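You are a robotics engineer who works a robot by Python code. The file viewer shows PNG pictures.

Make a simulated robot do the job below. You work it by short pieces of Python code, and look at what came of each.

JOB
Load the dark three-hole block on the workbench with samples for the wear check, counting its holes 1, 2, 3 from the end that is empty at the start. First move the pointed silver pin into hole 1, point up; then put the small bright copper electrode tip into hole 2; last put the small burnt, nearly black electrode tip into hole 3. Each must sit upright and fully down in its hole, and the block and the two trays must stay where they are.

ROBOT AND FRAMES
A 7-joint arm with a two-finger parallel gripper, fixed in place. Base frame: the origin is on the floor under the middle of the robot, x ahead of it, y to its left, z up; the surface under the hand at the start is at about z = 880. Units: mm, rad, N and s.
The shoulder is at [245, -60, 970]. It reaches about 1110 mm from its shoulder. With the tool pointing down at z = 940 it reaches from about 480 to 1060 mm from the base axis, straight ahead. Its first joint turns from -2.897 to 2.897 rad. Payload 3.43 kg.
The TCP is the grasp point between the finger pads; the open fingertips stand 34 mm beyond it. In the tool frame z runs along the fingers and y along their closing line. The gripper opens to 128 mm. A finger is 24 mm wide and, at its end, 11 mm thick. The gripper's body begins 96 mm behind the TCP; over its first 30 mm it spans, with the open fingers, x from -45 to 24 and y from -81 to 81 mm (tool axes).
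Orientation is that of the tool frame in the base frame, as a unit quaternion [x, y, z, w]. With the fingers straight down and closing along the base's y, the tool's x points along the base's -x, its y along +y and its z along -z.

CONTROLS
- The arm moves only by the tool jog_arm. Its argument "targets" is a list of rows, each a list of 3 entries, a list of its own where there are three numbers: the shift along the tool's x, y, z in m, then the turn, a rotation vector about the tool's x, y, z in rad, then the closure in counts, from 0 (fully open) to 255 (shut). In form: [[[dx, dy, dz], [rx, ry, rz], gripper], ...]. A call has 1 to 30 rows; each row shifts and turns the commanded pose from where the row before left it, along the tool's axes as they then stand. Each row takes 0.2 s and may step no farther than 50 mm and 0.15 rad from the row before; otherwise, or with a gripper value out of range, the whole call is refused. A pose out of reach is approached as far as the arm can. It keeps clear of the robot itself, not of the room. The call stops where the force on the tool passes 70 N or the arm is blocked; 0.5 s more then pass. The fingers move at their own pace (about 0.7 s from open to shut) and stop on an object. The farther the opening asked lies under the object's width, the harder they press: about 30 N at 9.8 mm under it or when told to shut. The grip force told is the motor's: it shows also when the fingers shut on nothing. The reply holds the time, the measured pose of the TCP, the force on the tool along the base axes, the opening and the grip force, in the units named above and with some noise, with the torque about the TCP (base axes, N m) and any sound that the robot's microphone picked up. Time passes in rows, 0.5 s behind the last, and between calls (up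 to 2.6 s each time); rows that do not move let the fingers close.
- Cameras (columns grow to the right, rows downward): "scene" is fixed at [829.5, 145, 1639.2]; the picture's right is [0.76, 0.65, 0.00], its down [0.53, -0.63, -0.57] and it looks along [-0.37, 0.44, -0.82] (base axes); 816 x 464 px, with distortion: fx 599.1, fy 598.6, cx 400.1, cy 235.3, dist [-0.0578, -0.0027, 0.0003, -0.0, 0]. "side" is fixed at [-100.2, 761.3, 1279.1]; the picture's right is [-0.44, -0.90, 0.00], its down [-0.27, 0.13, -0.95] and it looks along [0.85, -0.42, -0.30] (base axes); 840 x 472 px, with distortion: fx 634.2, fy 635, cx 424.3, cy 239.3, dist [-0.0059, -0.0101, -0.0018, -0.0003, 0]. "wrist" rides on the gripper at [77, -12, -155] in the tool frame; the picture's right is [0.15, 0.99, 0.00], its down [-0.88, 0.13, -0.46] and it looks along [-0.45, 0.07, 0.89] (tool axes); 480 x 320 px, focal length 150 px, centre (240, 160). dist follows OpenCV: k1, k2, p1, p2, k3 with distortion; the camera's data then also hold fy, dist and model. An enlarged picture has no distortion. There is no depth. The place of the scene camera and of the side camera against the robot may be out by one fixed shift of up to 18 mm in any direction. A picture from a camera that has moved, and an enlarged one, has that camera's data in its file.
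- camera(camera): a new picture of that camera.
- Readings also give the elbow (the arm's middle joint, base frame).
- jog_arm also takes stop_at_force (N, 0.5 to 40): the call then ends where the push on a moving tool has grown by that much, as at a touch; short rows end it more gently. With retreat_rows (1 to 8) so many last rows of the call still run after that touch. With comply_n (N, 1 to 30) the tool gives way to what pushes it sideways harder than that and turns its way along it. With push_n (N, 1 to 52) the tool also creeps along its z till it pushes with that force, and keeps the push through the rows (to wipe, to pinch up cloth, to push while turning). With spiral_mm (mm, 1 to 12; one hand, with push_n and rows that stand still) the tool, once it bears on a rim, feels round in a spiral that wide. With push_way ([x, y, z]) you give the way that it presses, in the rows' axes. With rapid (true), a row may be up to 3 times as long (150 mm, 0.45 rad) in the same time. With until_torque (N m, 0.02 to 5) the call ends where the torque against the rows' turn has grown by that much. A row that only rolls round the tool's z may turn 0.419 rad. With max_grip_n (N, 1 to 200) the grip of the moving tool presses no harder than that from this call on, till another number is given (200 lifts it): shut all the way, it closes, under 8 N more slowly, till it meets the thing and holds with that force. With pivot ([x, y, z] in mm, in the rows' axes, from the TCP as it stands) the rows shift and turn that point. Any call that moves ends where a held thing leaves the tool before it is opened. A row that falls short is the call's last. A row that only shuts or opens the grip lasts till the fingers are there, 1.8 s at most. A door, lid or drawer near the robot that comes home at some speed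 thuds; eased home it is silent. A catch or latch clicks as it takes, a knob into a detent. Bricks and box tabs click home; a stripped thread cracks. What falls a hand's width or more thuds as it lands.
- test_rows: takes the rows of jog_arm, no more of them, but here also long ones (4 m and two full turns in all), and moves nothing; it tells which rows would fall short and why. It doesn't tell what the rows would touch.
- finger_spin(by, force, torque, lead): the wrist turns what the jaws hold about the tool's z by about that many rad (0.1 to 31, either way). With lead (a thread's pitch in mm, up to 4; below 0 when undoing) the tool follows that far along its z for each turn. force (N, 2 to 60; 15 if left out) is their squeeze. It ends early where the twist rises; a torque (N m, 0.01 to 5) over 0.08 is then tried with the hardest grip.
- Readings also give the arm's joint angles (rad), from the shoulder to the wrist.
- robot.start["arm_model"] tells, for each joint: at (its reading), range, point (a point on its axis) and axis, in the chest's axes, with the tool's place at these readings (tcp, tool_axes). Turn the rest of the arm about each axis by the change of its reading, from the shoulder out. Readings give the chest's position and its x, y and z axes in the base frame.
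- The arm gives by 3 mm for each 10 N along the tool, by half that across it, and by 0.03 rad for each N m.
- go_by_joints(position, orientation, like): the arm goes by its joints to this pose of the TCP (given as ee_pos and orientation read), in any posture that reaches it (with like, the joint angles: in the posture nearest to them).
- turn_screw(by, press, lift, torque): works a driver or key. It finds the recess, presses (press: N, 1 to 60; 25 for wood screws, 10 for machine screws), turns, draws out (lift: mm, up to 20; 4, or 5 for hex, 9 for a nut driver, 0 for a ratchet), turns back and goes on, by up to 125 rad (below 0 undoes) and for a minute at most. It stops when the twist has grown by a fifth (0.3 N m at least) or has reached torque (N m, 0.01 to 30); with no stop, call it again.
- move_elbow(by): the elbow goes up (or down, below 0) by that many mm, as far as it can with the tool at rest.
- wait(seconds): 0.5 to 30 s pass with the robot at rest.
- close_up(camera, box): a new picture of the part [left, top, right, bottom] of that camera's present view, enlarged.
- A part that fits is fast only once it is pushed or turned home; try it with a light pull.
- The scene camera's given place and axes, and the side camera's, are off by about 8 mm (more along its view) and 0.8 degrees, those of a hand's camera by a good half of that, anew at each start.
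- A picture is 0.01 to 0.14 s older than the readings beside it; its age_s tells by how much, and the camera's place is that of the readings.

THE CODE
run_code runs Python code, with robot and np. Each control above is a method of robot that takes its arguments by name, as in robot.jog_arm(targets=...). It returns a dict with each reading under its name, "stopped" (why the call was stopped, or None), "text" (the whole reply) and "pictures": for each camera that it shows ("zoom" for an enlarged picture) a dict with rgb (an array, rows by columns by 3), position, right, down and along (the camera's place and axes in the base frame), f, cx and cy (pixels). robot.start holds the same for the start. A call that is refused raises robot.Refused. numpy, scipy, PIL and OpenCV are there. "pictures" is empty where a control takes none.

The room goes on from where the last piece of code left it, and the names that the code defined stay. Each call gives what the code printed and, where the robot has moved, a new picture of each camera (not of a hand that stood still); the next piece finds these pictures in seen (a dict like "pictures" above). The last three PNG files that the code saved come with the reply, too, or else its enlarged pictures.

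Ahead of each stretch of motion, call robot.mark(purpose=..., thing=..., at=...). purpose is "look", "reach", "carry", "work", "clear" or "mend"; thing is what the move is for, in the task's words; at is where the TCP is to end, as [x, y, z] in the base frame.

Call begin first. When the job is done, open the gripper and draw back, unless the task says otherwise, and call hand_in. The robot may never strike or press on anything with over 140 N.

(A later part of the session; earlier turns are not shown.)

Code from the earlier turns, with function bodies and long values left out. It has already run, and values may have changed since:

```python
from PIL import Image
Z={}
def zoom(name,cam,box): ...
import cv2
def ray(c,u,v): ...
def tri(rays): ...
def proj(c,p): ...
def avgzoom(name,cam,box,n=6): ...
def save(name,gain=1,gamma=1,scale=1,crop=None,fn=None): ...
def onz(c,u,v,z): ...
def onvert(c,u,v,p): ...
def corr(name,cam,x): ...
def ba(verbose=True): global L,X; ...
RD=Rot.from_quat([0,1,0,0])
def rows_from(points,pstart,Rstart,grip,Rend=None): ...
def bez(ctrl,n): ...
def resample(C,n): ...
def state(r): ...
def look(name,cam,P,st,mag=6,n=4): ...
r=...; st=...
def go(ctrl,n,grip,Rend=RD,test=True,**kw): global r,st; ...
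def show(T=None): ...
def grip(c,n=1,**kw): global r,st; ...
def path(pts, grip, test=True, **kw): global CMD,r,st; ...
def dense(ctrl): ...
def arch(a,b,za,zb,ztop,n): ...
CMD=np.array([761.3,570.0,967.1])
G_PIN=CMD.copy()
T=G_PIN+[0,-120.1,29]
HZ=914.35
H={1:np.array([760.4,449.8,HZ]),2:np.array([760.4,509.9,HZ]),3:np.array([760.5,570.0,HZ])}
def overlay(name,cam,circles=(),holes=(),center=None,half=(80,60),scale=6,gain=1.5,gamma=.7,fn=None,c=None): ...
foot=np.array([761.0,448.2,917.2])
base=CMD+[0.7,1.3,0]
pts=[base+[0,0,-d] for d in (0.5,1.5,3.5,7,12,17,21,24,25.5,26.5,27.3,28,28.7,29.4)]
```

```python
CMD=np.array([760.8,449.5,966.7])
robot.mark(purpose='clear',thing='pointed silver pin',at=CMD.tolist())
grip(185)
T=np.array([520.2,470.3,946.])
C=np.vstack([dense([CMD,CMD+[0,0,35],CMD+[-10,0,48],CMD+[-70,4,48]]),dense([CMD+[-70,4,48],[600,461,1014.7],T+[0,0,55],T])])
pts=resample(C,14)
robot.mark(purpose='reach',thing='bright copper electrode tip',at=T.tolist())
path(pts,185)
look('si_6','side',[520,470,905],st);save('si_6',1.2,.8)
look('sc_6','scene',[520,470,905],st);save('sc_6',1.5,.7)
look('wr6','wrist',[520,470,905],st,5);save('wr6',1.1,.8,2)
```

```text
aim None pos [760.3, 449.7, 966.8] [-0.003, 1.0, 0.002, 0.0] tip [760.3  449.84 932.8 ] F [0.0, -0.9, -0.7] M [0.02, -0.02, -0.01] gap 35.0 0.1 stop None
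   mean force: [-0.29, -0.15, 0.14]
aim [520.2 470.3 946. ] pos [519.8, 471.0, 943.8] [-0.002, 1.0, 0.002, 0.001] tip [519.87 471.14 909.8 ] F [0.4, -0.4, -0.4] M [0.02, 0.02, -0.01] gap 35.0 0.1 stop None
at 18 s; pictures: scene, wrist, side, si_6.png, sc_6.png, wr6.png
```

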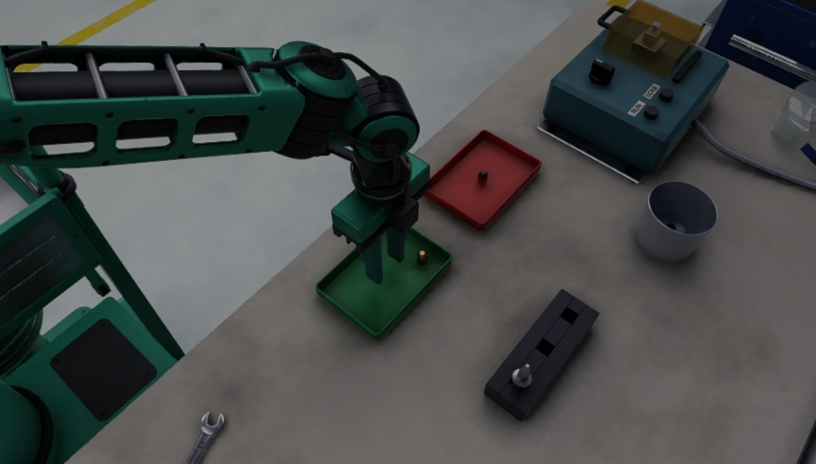

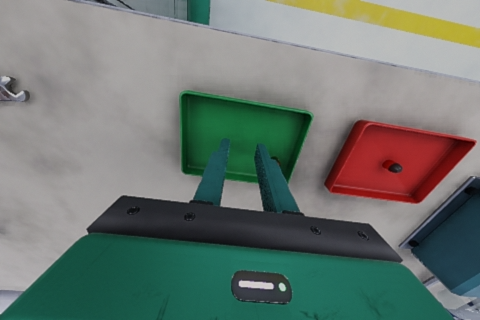

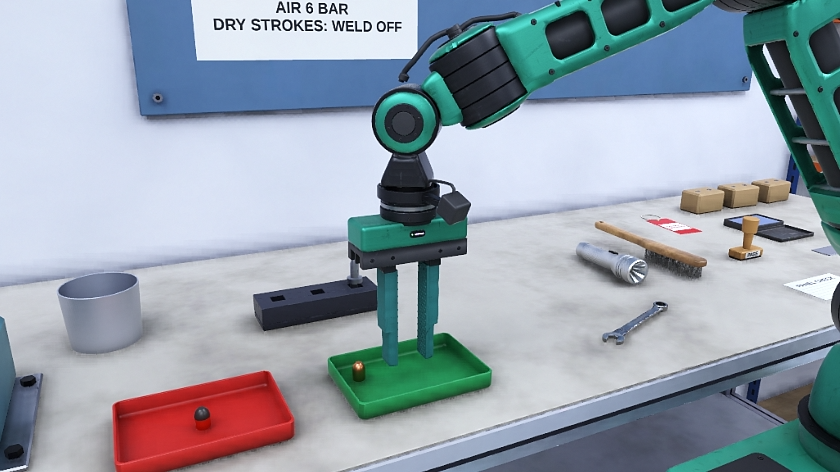

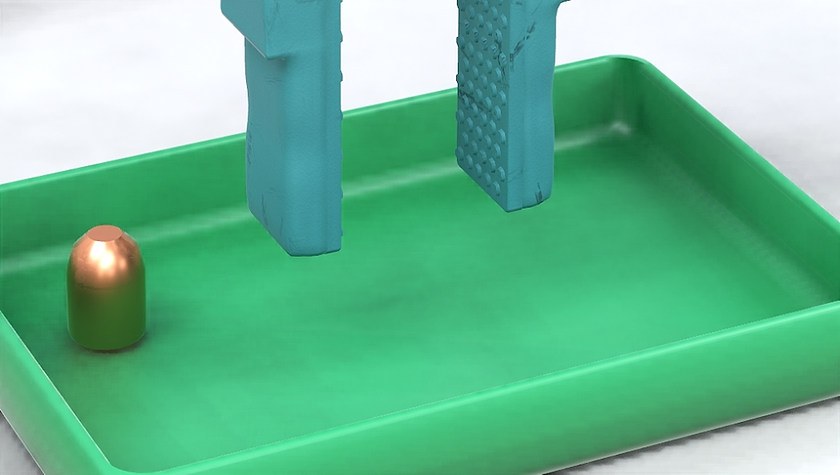

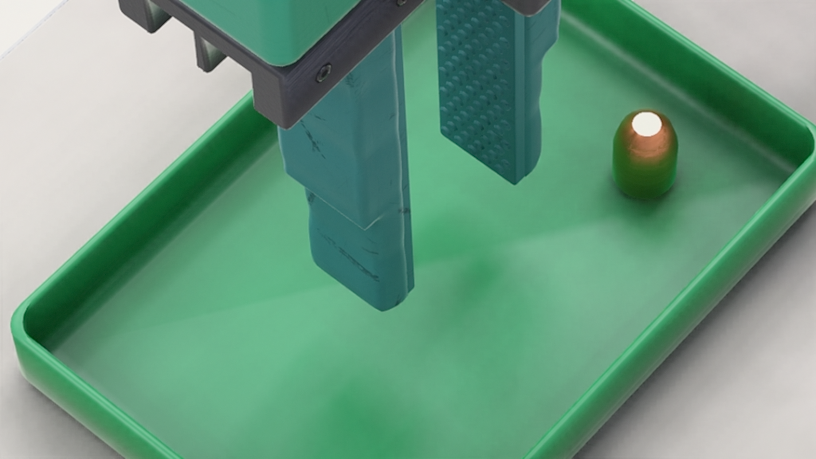

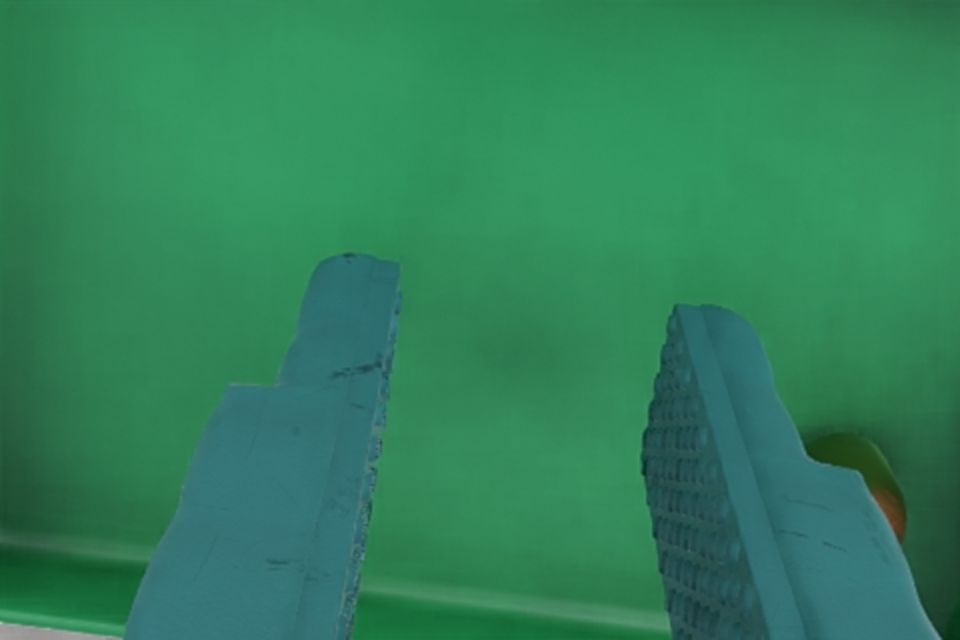

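```python
print(r['text'])
cs=corr('sc_6','scene',X);ci=corr('si_6','side',X)
cu,e=tri([ray(cs,647,124),ray(ci,105,233)]);print('cu',cu,e)
print('finger -y,+x',tri([ray(cs,414,288),ray(ci,457,164)]))
for sx,sy in((-1,1),(1,1),(-1,-1),(1,-1)):
    P=st[0]+st[1].apply([-(12+X[18])*sx,(35/2+X[19])*sy,34+X[20]]);print(sx,sy,P,proj(cs,P),proj(ci,P))
look('sc_7','scene',[540,500,895],st,4);save('sc_7',1.5,.7)
look('si_7','side',[540,500,895],st,4);save('si_7',1.2,.8)
look('sc_7b','scene',[760,510,915],st,3.5)
overlay('sc_7b','scene',[(np.r_[H[1][:2],964.9],2),(np.r_[H[1][:2],928.4],12)],[H[2],H[3]],H[2],half=(250,220),scale=2)
```

```text
time: 18.4
ee_pos: [519.8, 471.0, 943.8]
orientation: [-0.002, 1.0, 0.002, 0.001]
ft_force: [0.4, -0.4, -0.4]
wrist_torque: [0.02, 0.02, -0.01]
finger_gap: 35.0
gripper_force: 0.1
joint angles: [-0.967, 0.419, 0.239, 1.689, 0.209, 1.023, 1.002]
elbow: [364.1, 126.7, 1373.9]
joints allow a turn about the tool's z of: [2.443, -4.712]
chest position: [258.5, 1.2, 966.0]
chest axes: [[0.9999, 0.0001, -0.0137], [-0.0001, 1.0, -0.0001], [0.0137, 0.0001, 0.9999]]
cu [543.12 526.01 905.66] [0.06, 0.06]
finger -y,+x (array([532.09, 452.62, 909.75]), [0.02, 0.02])
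-1 1 [508.22 489.64 909.96] [440.03 131.84] [339.73 252.12]
1 1 [531.37 489.73 910.01] [513.65 183.7 ] [293.   201.52]
-1 -1 [508.37 452.54 909.81] [338.01 232.22] [507.92 213.38]
1 -1 [531.52 452.63 909.86] [412.04 286.14] [457.9  164.78]
sc_7b 169 3 2
at 18 s; pictures: sc_7.png, si_7.png, sc_7b_o.png
```

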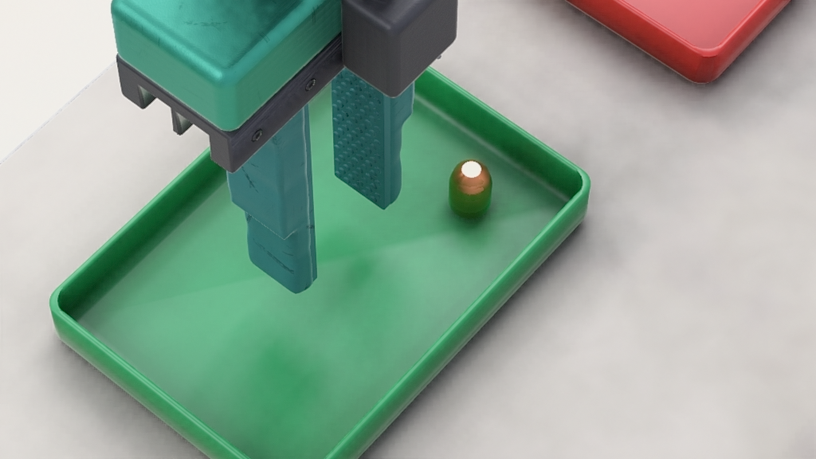

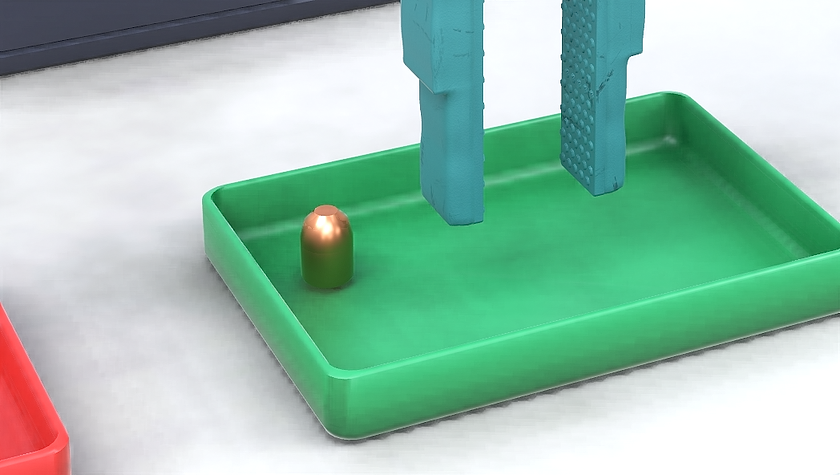

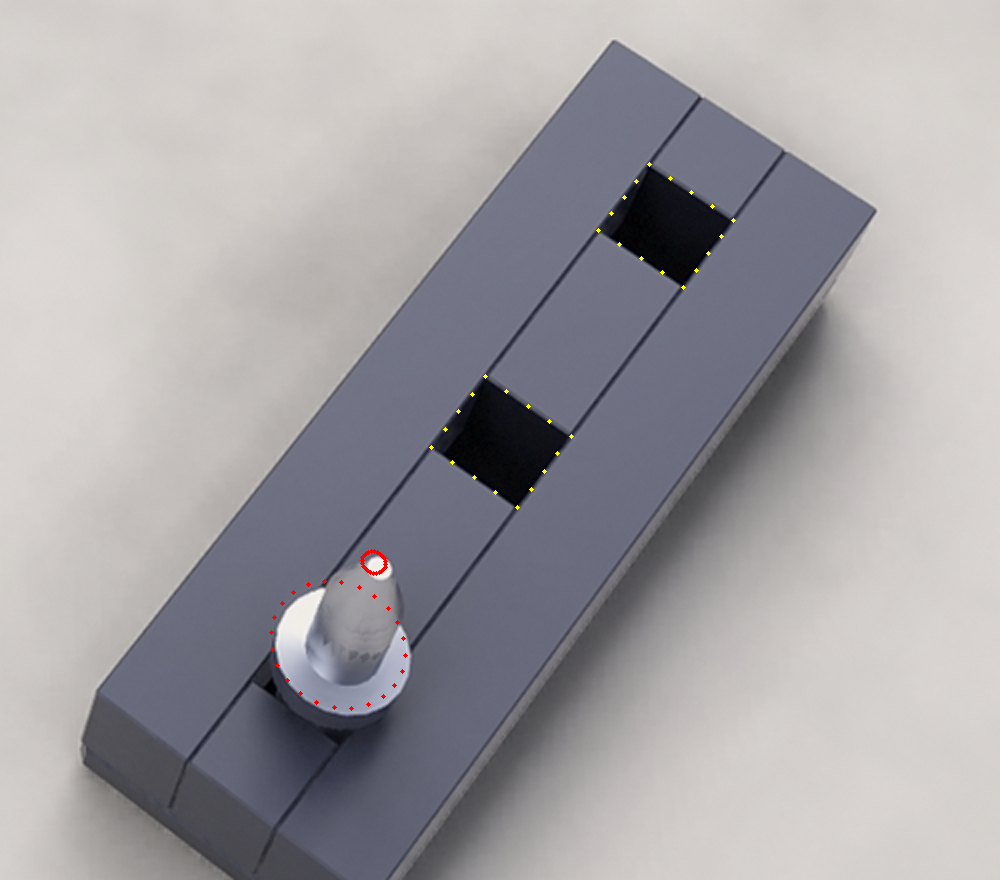

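```python
cs=corr('sc_7','scene',X);ci=corr('si_7','side',X)
print('corner rim',tri([ray(cs,586,181),ray(ci,209,192)]))
for z in (900,902,904):
    print(z,'side inner rim +y',onz(ci,262,268,z),onz(ci,322,358,z),'scene rim inner',onz(cs,500,117,z),'outer',onz(cs,500,112,z))
save('sc_7',1.8,.7,4,(400,70,620,260),'a.png')
save('si_7',1.2,.8,4,(180,170,420,390),'b.png')
overlay('si_6','side',[(np.r_[cu[:2],z],8) for z in(883.4,894.4)],[],cu-[0,0,11],half=(70,80),scale=6,gain=1.2)
```

```text
corner rim (array([576.83, 551.74, 901.36]), [0.22, 0.22])
900 side inner rim +y [528.08 551.69 900.  ] [474.5  552.95 900.  ] scene rim inner [534.22 554.35 900.  ] outer [532.79 556.15 900.  ]
902 side inner rim +y [524.72 552.78 902.  ] [471.42 554.04 902.  ] scene rim inner [535.02 553.2  902.  ] outer [533.6  554.99 902.  ]
904 side inner rim +y [521.36 553.88 904.  ] [468.35 555.13 904.  ] scene rim inner [535.83 552.05 904.  ] outer [534.41 553.83 904.  ]
si_6 35 201 6
at 18 s; pictures: a.png, b.png, si_6_o.png
```

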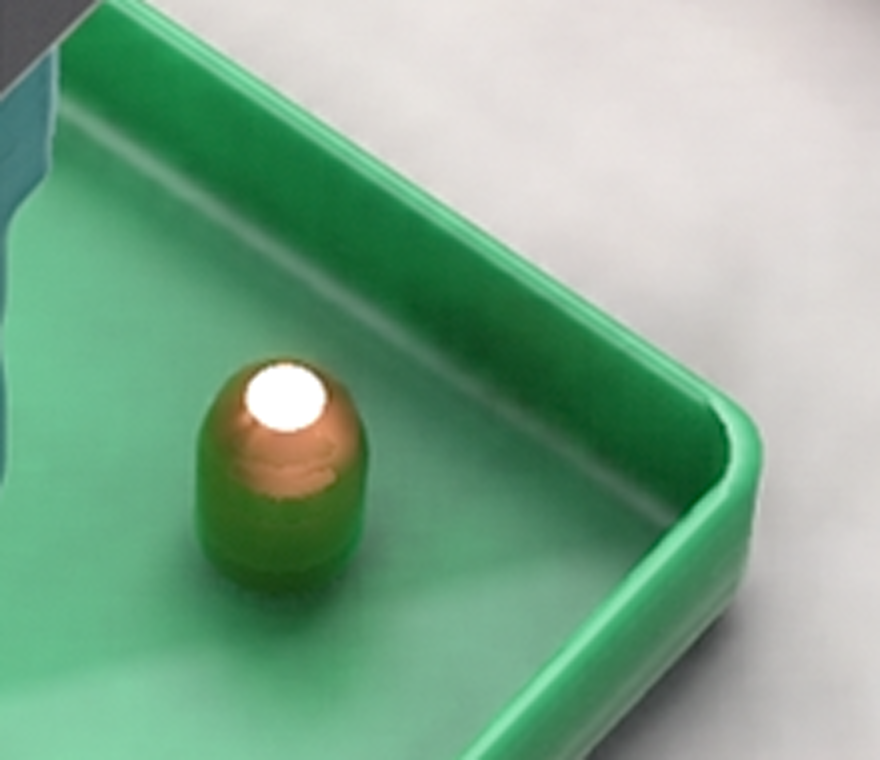

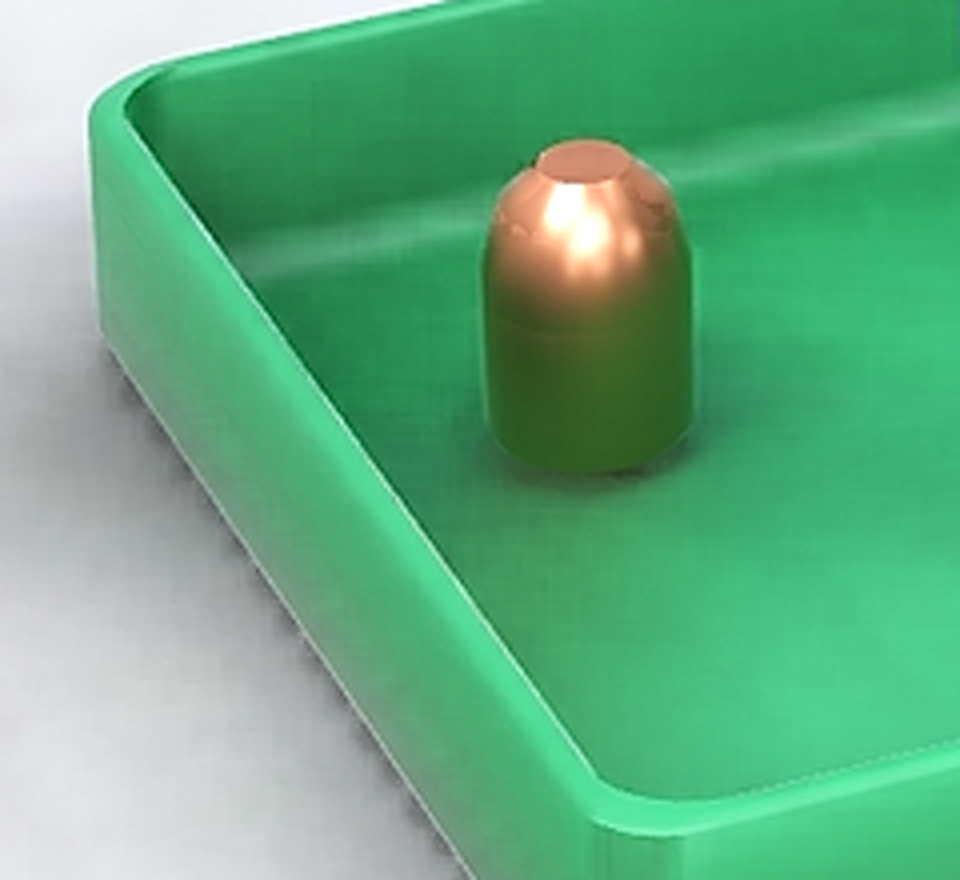

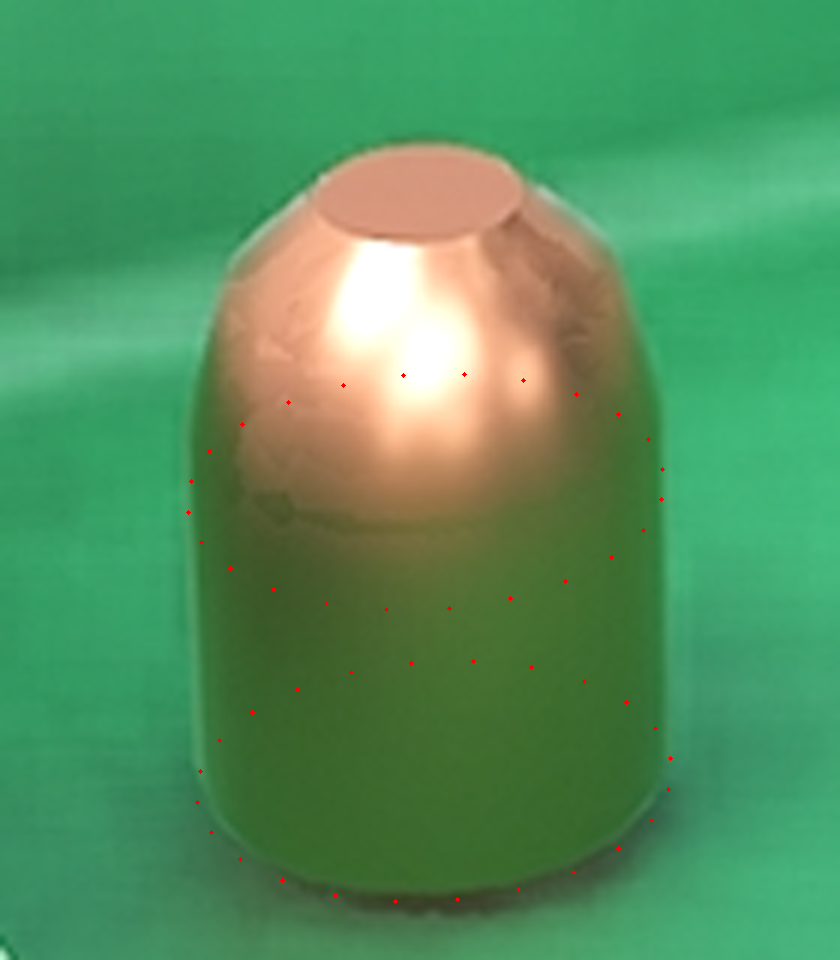

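```python
CMD=np.array([520.1,471.0,943.8])
T=np.array([543.1,525.6,943.5])
pts=bez([CMD,CMD+[4,10,10],T+[-4,-10,10],T],6)
robot.mark(purpose='reach',thing='bright copper electrode tip',at=T.tolist())
path(pts,209)
look('si_8','side',[543,526,905],st);save('si_8',1.2,.8)
look('sc_8','scene',[543,526,905],st);save('sc_8',1.5,.7)
look('wr8','wrist',[543,526,905],st,5);save('wr8',1.3,.8,2)
```

```text
aim [543.1 525.6 943.5] pos [543.3, 525.5, 943.1] [-0.002, 1.0, 0.002, 0.0] tip [543.3  525.64 909.1 ] F [0.2, 0.9, 0.2] M [0.01, -0.02, 0.0] gap 23.0 0.1 stop None
at 20 s; pictures: scene, wrist, side, si_8.png, sc_8.png, wr8.png
```

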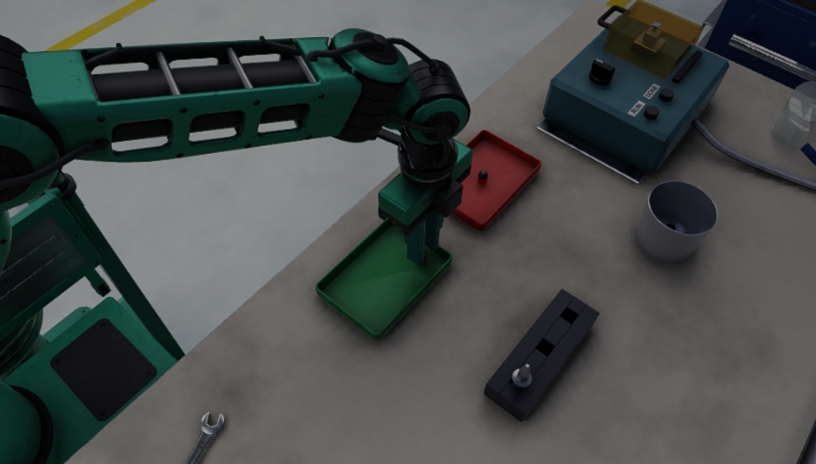

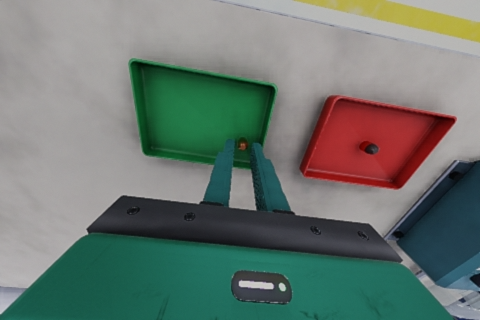

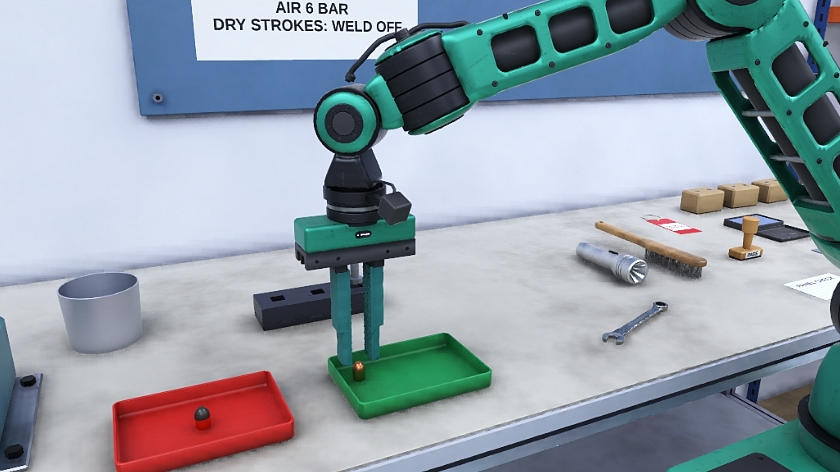

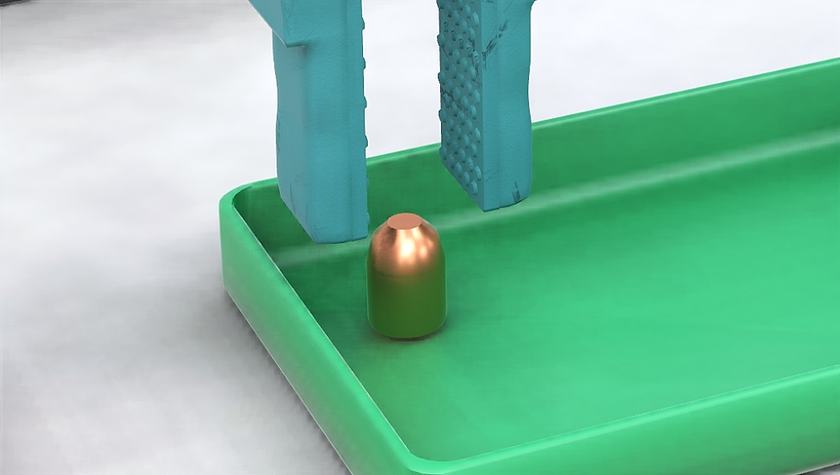

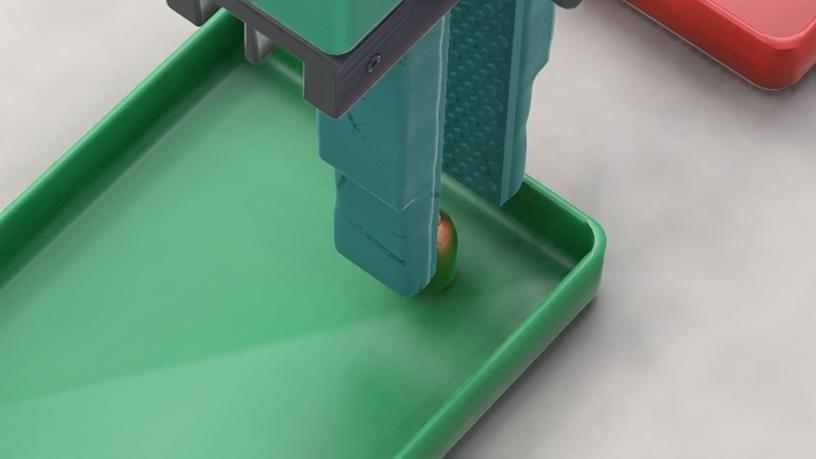

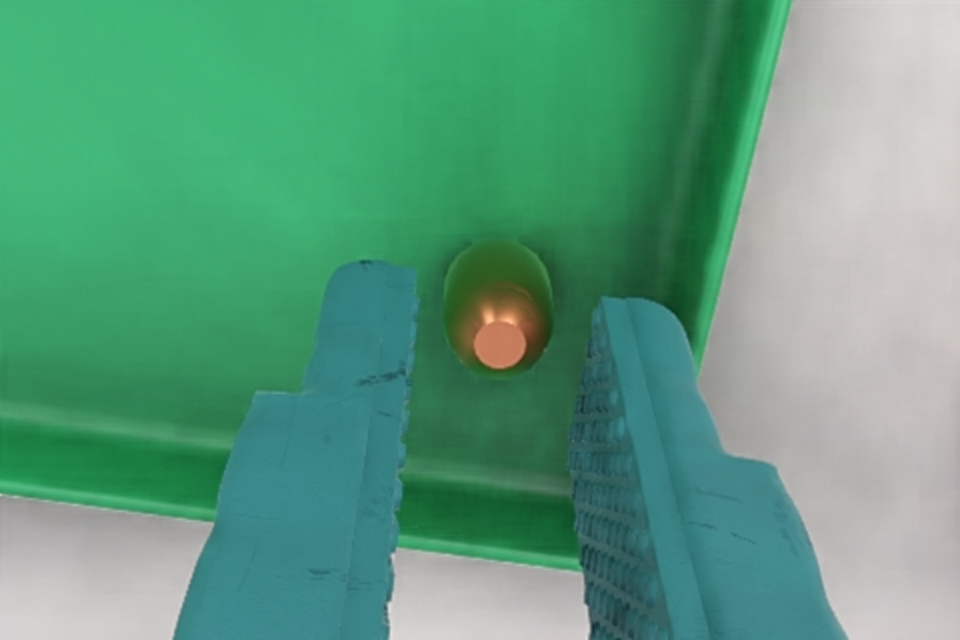

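```python
def fingerfit(obs,gap):
    rays=[]
    for n,cam,sx,sy,u,v in obs:
        o,d=ray(corr(n,cam,X),u,v);rays.append((o-np.array([(12+X[18])*sx,(gap/2+X[19])*sy,0]),d))
    return tri(rays)
print(fingerfit([('si_8','side',-1,1,367,237),('si_8','side',-1,-1,484,211),('si_8','side',1,-1,442,163),('sc_8','scene',1,1,499,207),('sc_8','scene',1,-1,436,274)],23))
print(onz(corr('si_8','side',X),404,221,905.66),onz(corr('wr8','wrist',X),250,172,905.66))
```

```text
(array([544.45, 525.38, 909.72]), [0.32, 0.01, 0.21, 0.17, 0.35])
[543.04 526.16 905.66] [542.62 526.02 905.66]
at 20 s; pictures: none, as the robot has not moved
```

```python
T=CMD+[-1.0,0.6,-17.7]
robot.mark(purpose='reach',thing='bright copper electrode tip',at=T.tolist())
path(bez([CMD,np.r_[T[:2],CMD[2]-4],T],4),209,stop_at_force=5)
if not r['stopped'] and np.linalg.norm(st[0]-T)<1.8:
    grip(255,max_grip_n=20)
look('si_9','side',[543,526,900],st);save('si_9',1.2,.8)
look('sc_9','scene',[543,526,900],st);save('sc_9',1.5,.7)
look('wr9','wrist',[543,526,900],st,5);save('wr9',1.3,.8,2)
```

```text
aim [542.1 526.2 925.8] pos [543.9, 526.2, 927.3] [-0.002, 1.0, 0.002, 0.001] tip [543.97 526.34 893.3 ] F [-0.6, -0.1, 0.2] M [0.01, 0.0, 0.02] gap 23.0 0.1 stop None
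at 21 s; pictures: scene, wrist, side, si_9.png, sc_9.png, wr9.png
```

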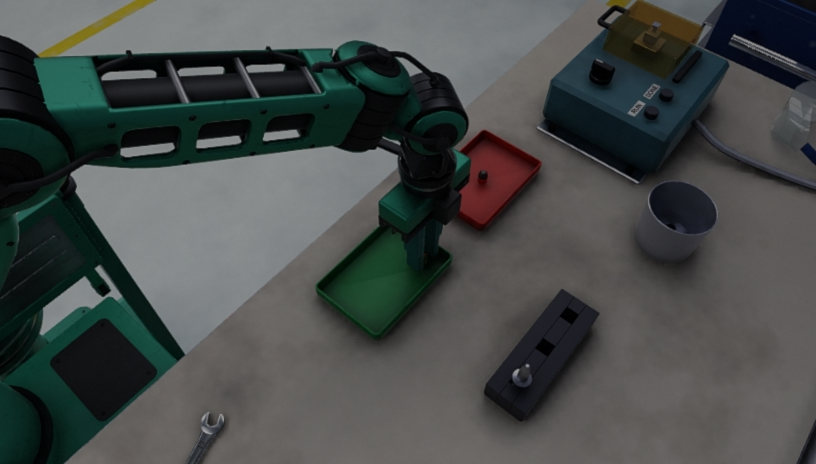

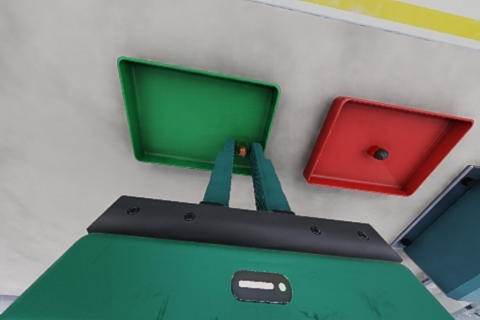

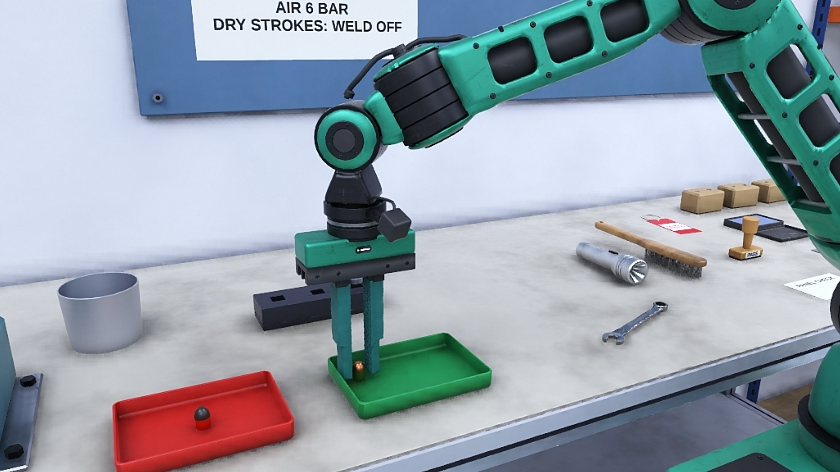

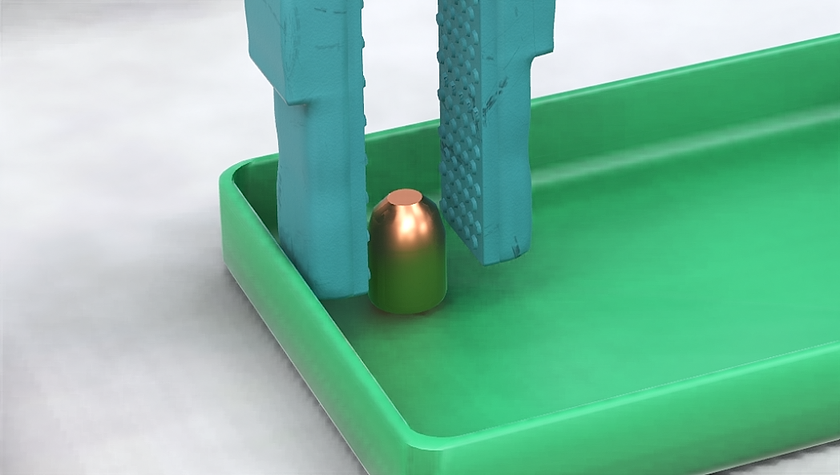

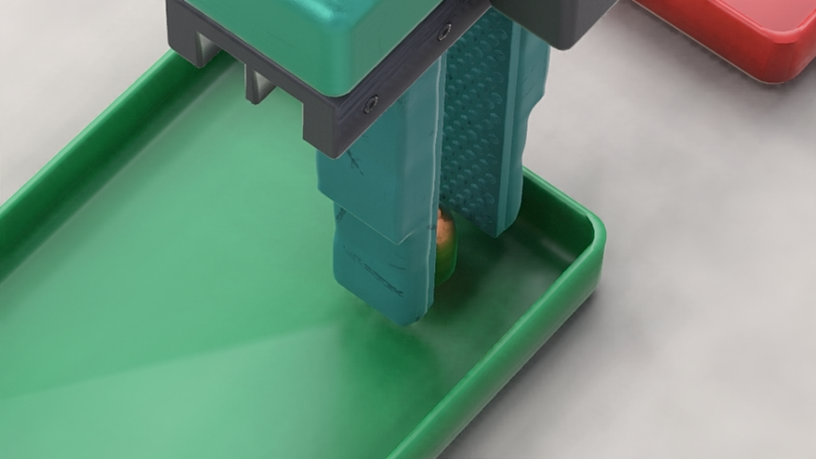

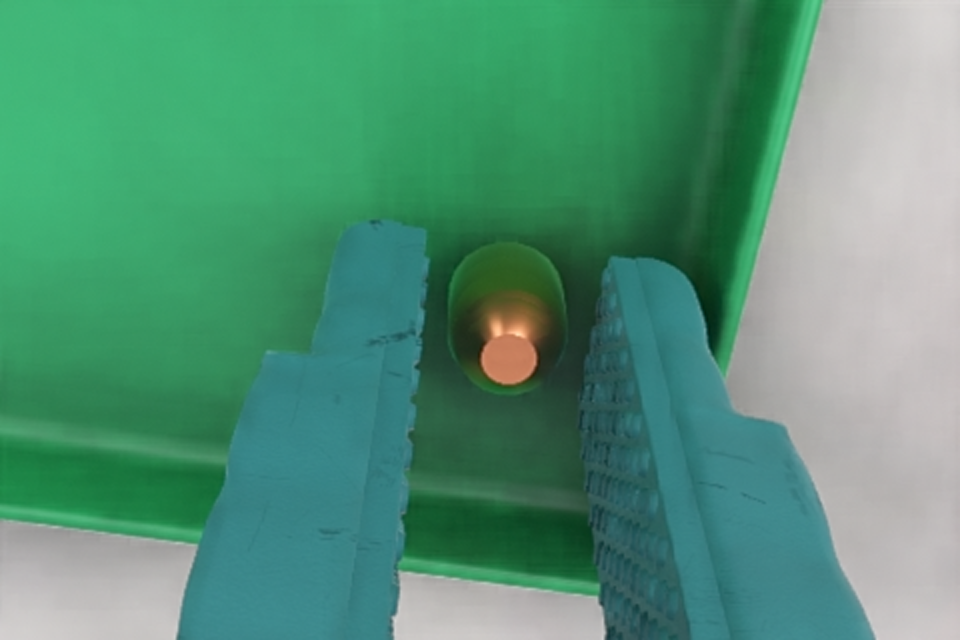

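```python
print(fingerfit([('si_9','side',-1,1,369,292),('si_9','side',-1,-1,485,265),('si_9','side',1,-1,443,215),('sc_9','scene',1,1,496,238),('sc_9','scene',1,-1,433.5,304)],23))
```

```text
(array([544.06, 525.79, 892.5 ]), [0.45, 0.1, 0.18, 0.15, 0.43])
at 21 s; pictures: none, as the robot has not moved
```

```python
grip(255,max_grip_n=20)
look('si_10','side',[543,526,900],st);save('si_10',1.2,.8)
look('wr10','wrist',[543,526,900],st,5);save('wr10',1.3,.8,2)
```

```text
aim None pos [544.2, 526.3, 927.8] [-0.002, 1.0, 0.003, 0.006] tip [544.61 526.5  893.8 ] F [0.3, 0.2, 0.0] M [-0.02, -0.02, 0.01] gap 14.5 17.7 stop None
   mean force: [0.17, -0.25, 0.22]
at 22 s; pictures: scene, wrist, side, si_10.png, wr10.png
```

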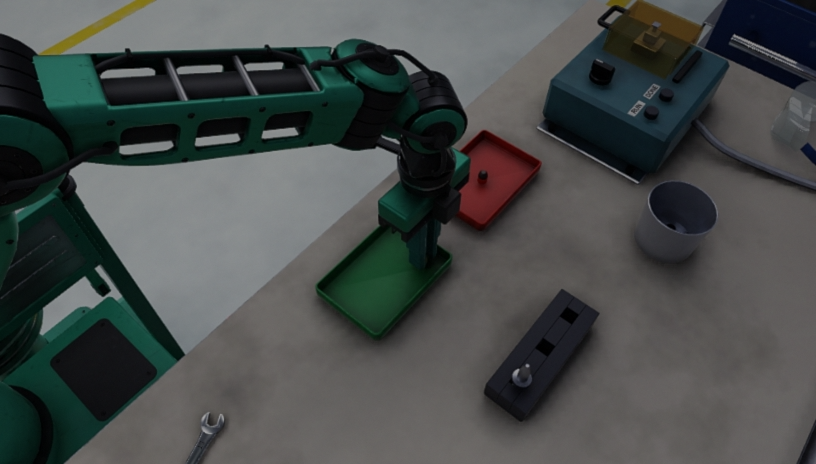

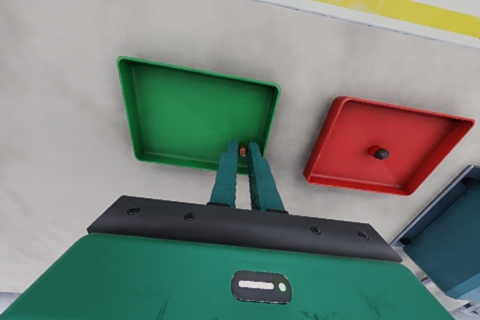

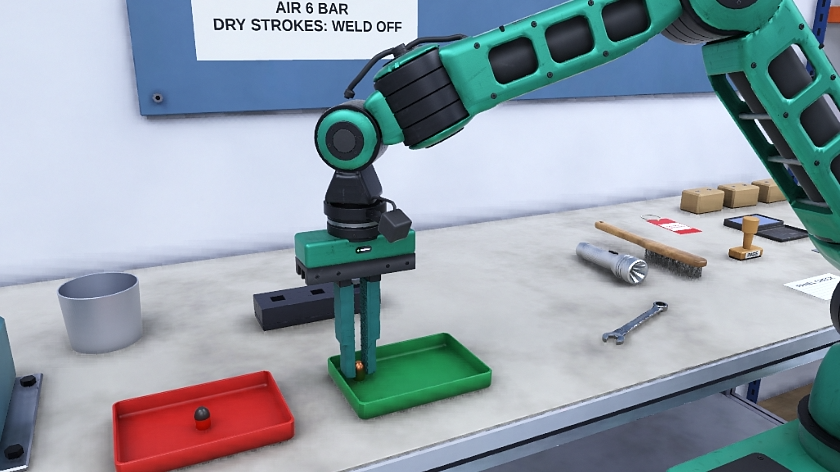

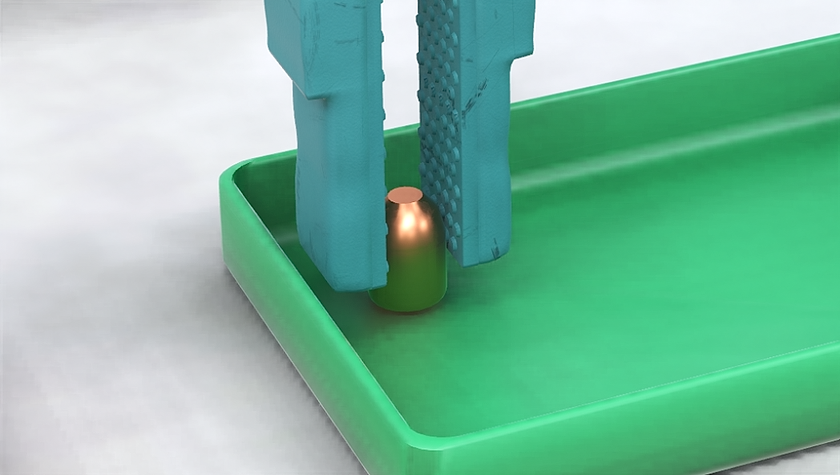

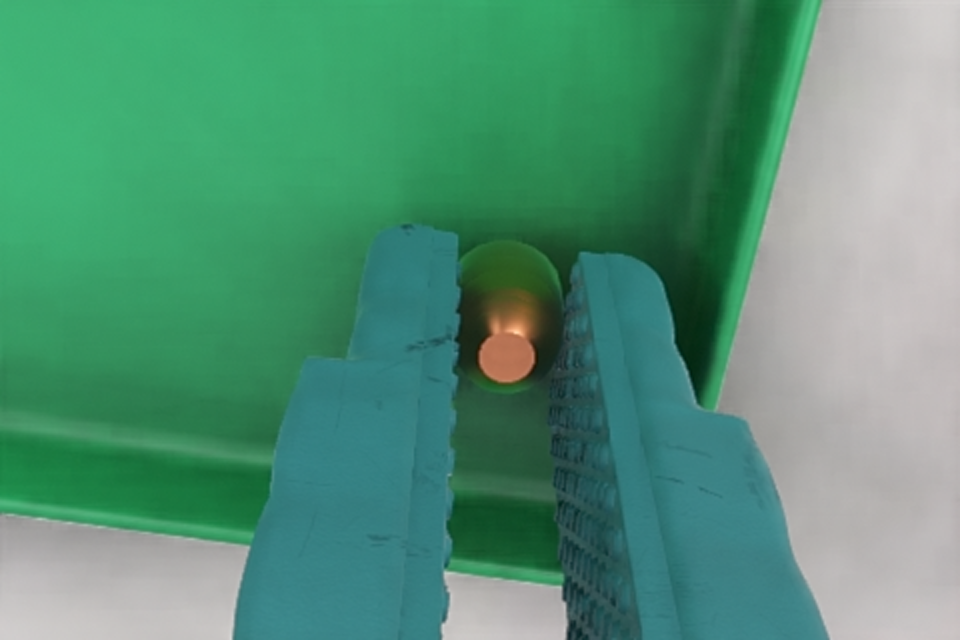

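```python
T=np.array([760.4,510.1,963.3])
pts=arch(CMD,T,CMD[2]+25,T[2]+4,CMD[2]+72,14);print(pts)
robot.mark(purpose='carry',thing='bright copper electrode tip',at=T.tolist())
path(pts,255)
def holeviews(tag,h,foot):
    look('si'+tag,'side',H[h]+[0,0,10],st);look('sc'+tag,'scene',H[h]+[0,0,10],st);look('wr'+tag,'wrist',H[h]+[0,0,10],st,6)
    draw(tag,h,foot)
def draw(tag,h,foot):
    cir=[(foot,8),(foot+[0,0,22.1],3.5)]
    overlay('si'+tag,'side',cir,[H[h]],H[h]+[0,0,12],half=(80,75),gain=1.3);overlay('sc'+tag,'scene',cir,[H[h]],H[h]+[0,0,10],half=(120,100),scale=4,gain=3);overlay('wr'+tag,'wrist',cir,[H[h]],H[h]+[0,0,8],half=(80,70),gain=1.6)
foot=st[0]+st[1].apply([1.5,-0.4,43.7]);print(foot)
holeviews('11',2,foot)
```

```text
[[542.1  526.2  929.15]
 [542.1  526.2  939.02]
 [542.67 526.16 954.88]
 [556.93 525.11 969.73]
 [580.47 523.37 978.71]
 [608.05 521.34 984.27]
 [637.51 519.16 987.38]
 [667.11 516.98 988.44]
 [695.24 514.91 987.65]
 [720.36 513.05 985.14]
 [741.   511.53 980.92]
 [755.53 510.46 974.7 ]
 [760.4  510.1  966.65]
 [760.4  510.1  963.3 ]]
aim [760.4 510.1 963.3] pos [762.2, 510.7, 964.1] [-0.003, 1.0, 0.002, 0.004] tip [762.47 510.84 930.1 ] F [0.4, -0.3, -1.1] M [0.0, -0.01, -0.01] gap 14.4 17.7 stop None
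[761.05 510.47 920.39]
si11 334 146 6
sc11 313 118 4
wr11 171 100 6
at 26 s; pictures: scene, wrist, side, si11_o.png, sc11_o.png, wr11_o.png
```

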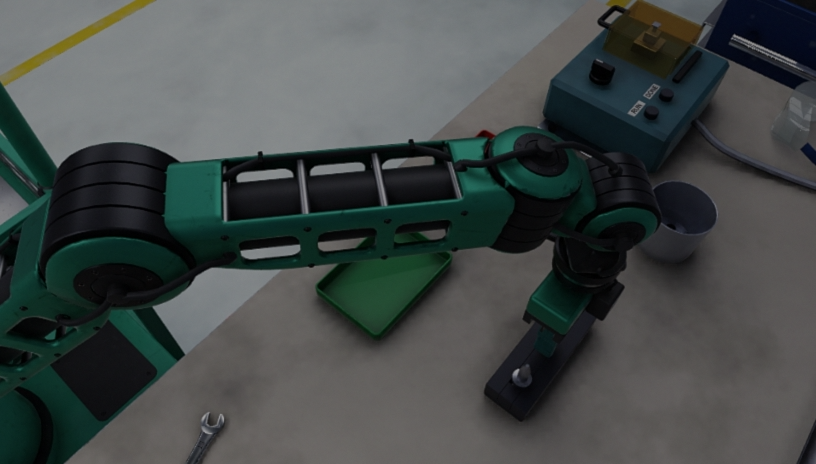

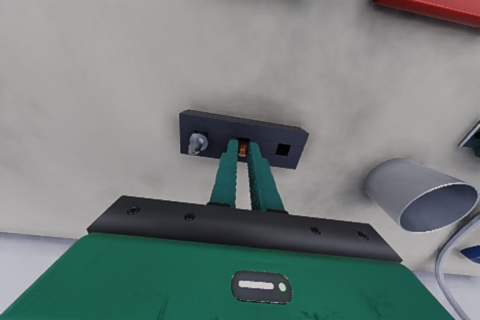

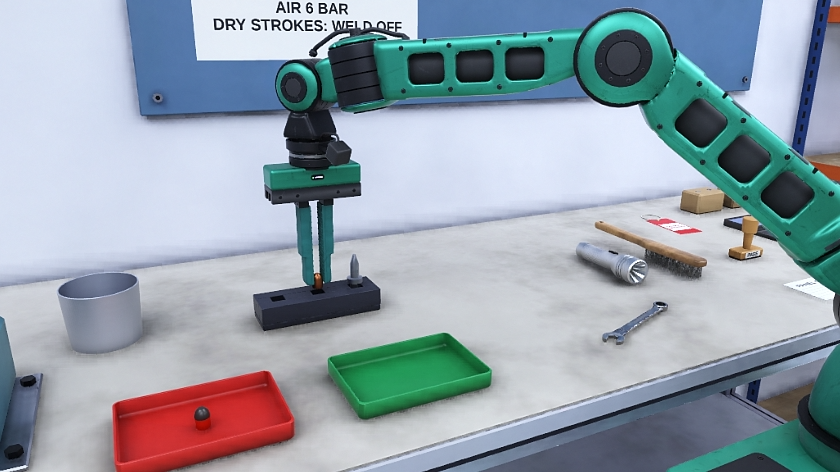

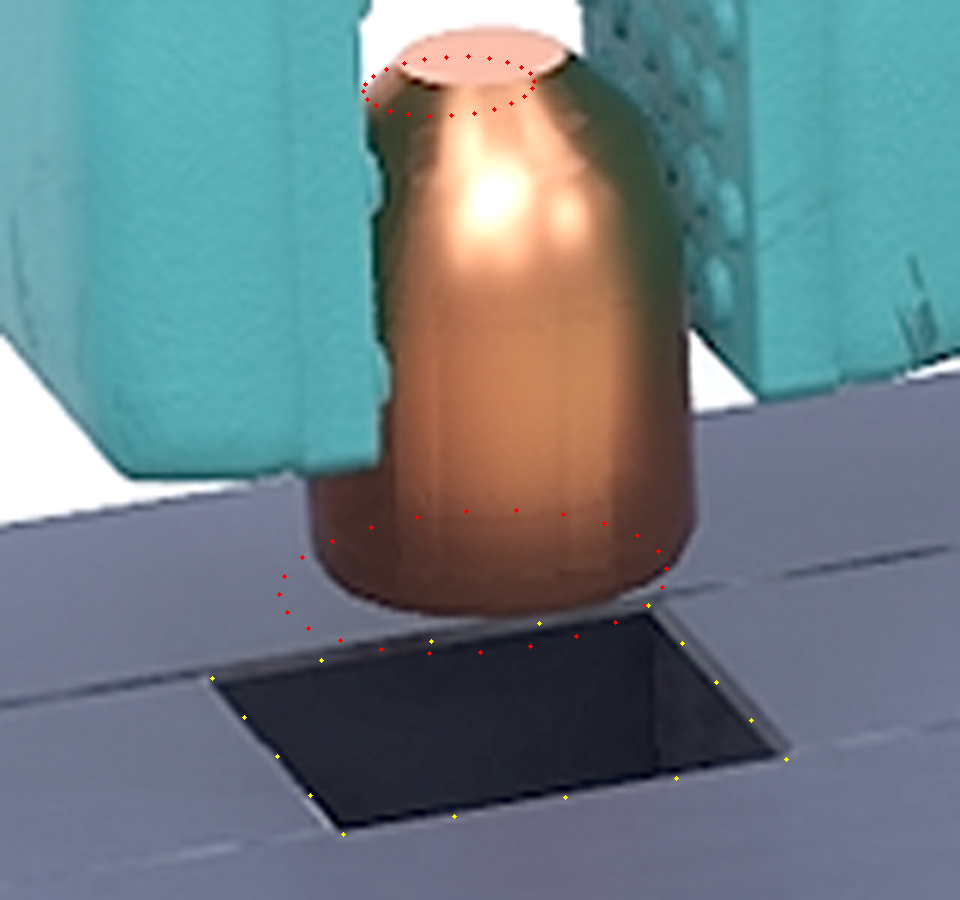

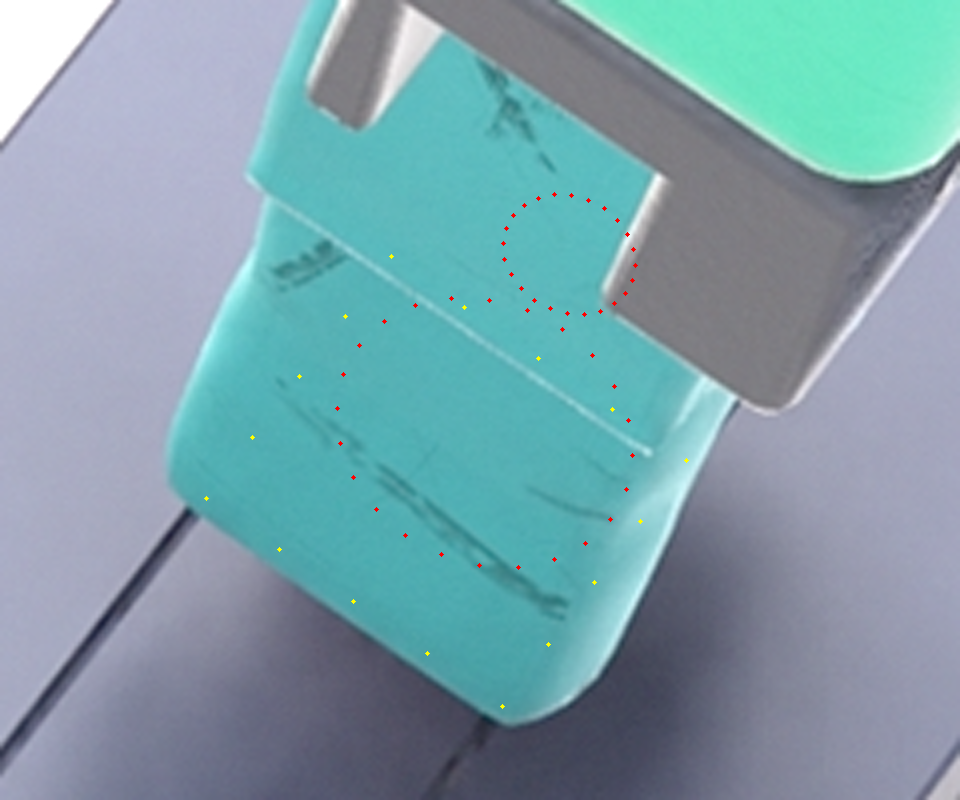

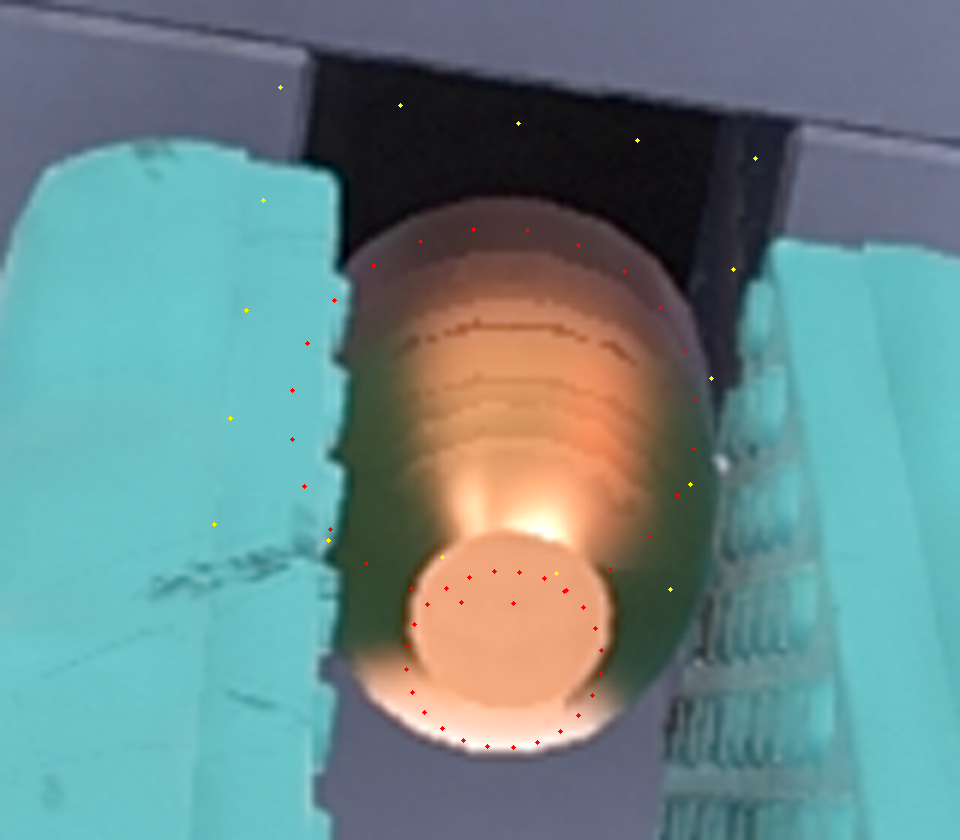

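```python
base=CMD+[-0.3,0.6,0]
pts=[base+[0,0,-d] for d in (1.5,4,6,7.5,9,11,13,14.4,15.0)]
robot.mark(purpose='carry',thing='bright copper electrode tip',at=pts[-1].tolist())
path(pts,255,stop_at_force=4)
holeviews('12',2,np.array([760.4,509.9,906.6]))
```

```text
aim [760.1 510.7 948.3] pos [761.9, 510.6, 950.6] [-0.002, 1.0, 0.002, 0.004] tip [762.17 510.74 916.6 ] F [0.3, 0.1, -1.3] M [-0.01, 0.03, 0.03] gap 14.4 17.7 stop None
si12 334 146 6
sc12 313 118 4
wr12 171 102 6
at 28 s; pictures: scene, wrist, side, si12_o.png, sc12_o.png, wr12_o.png
```

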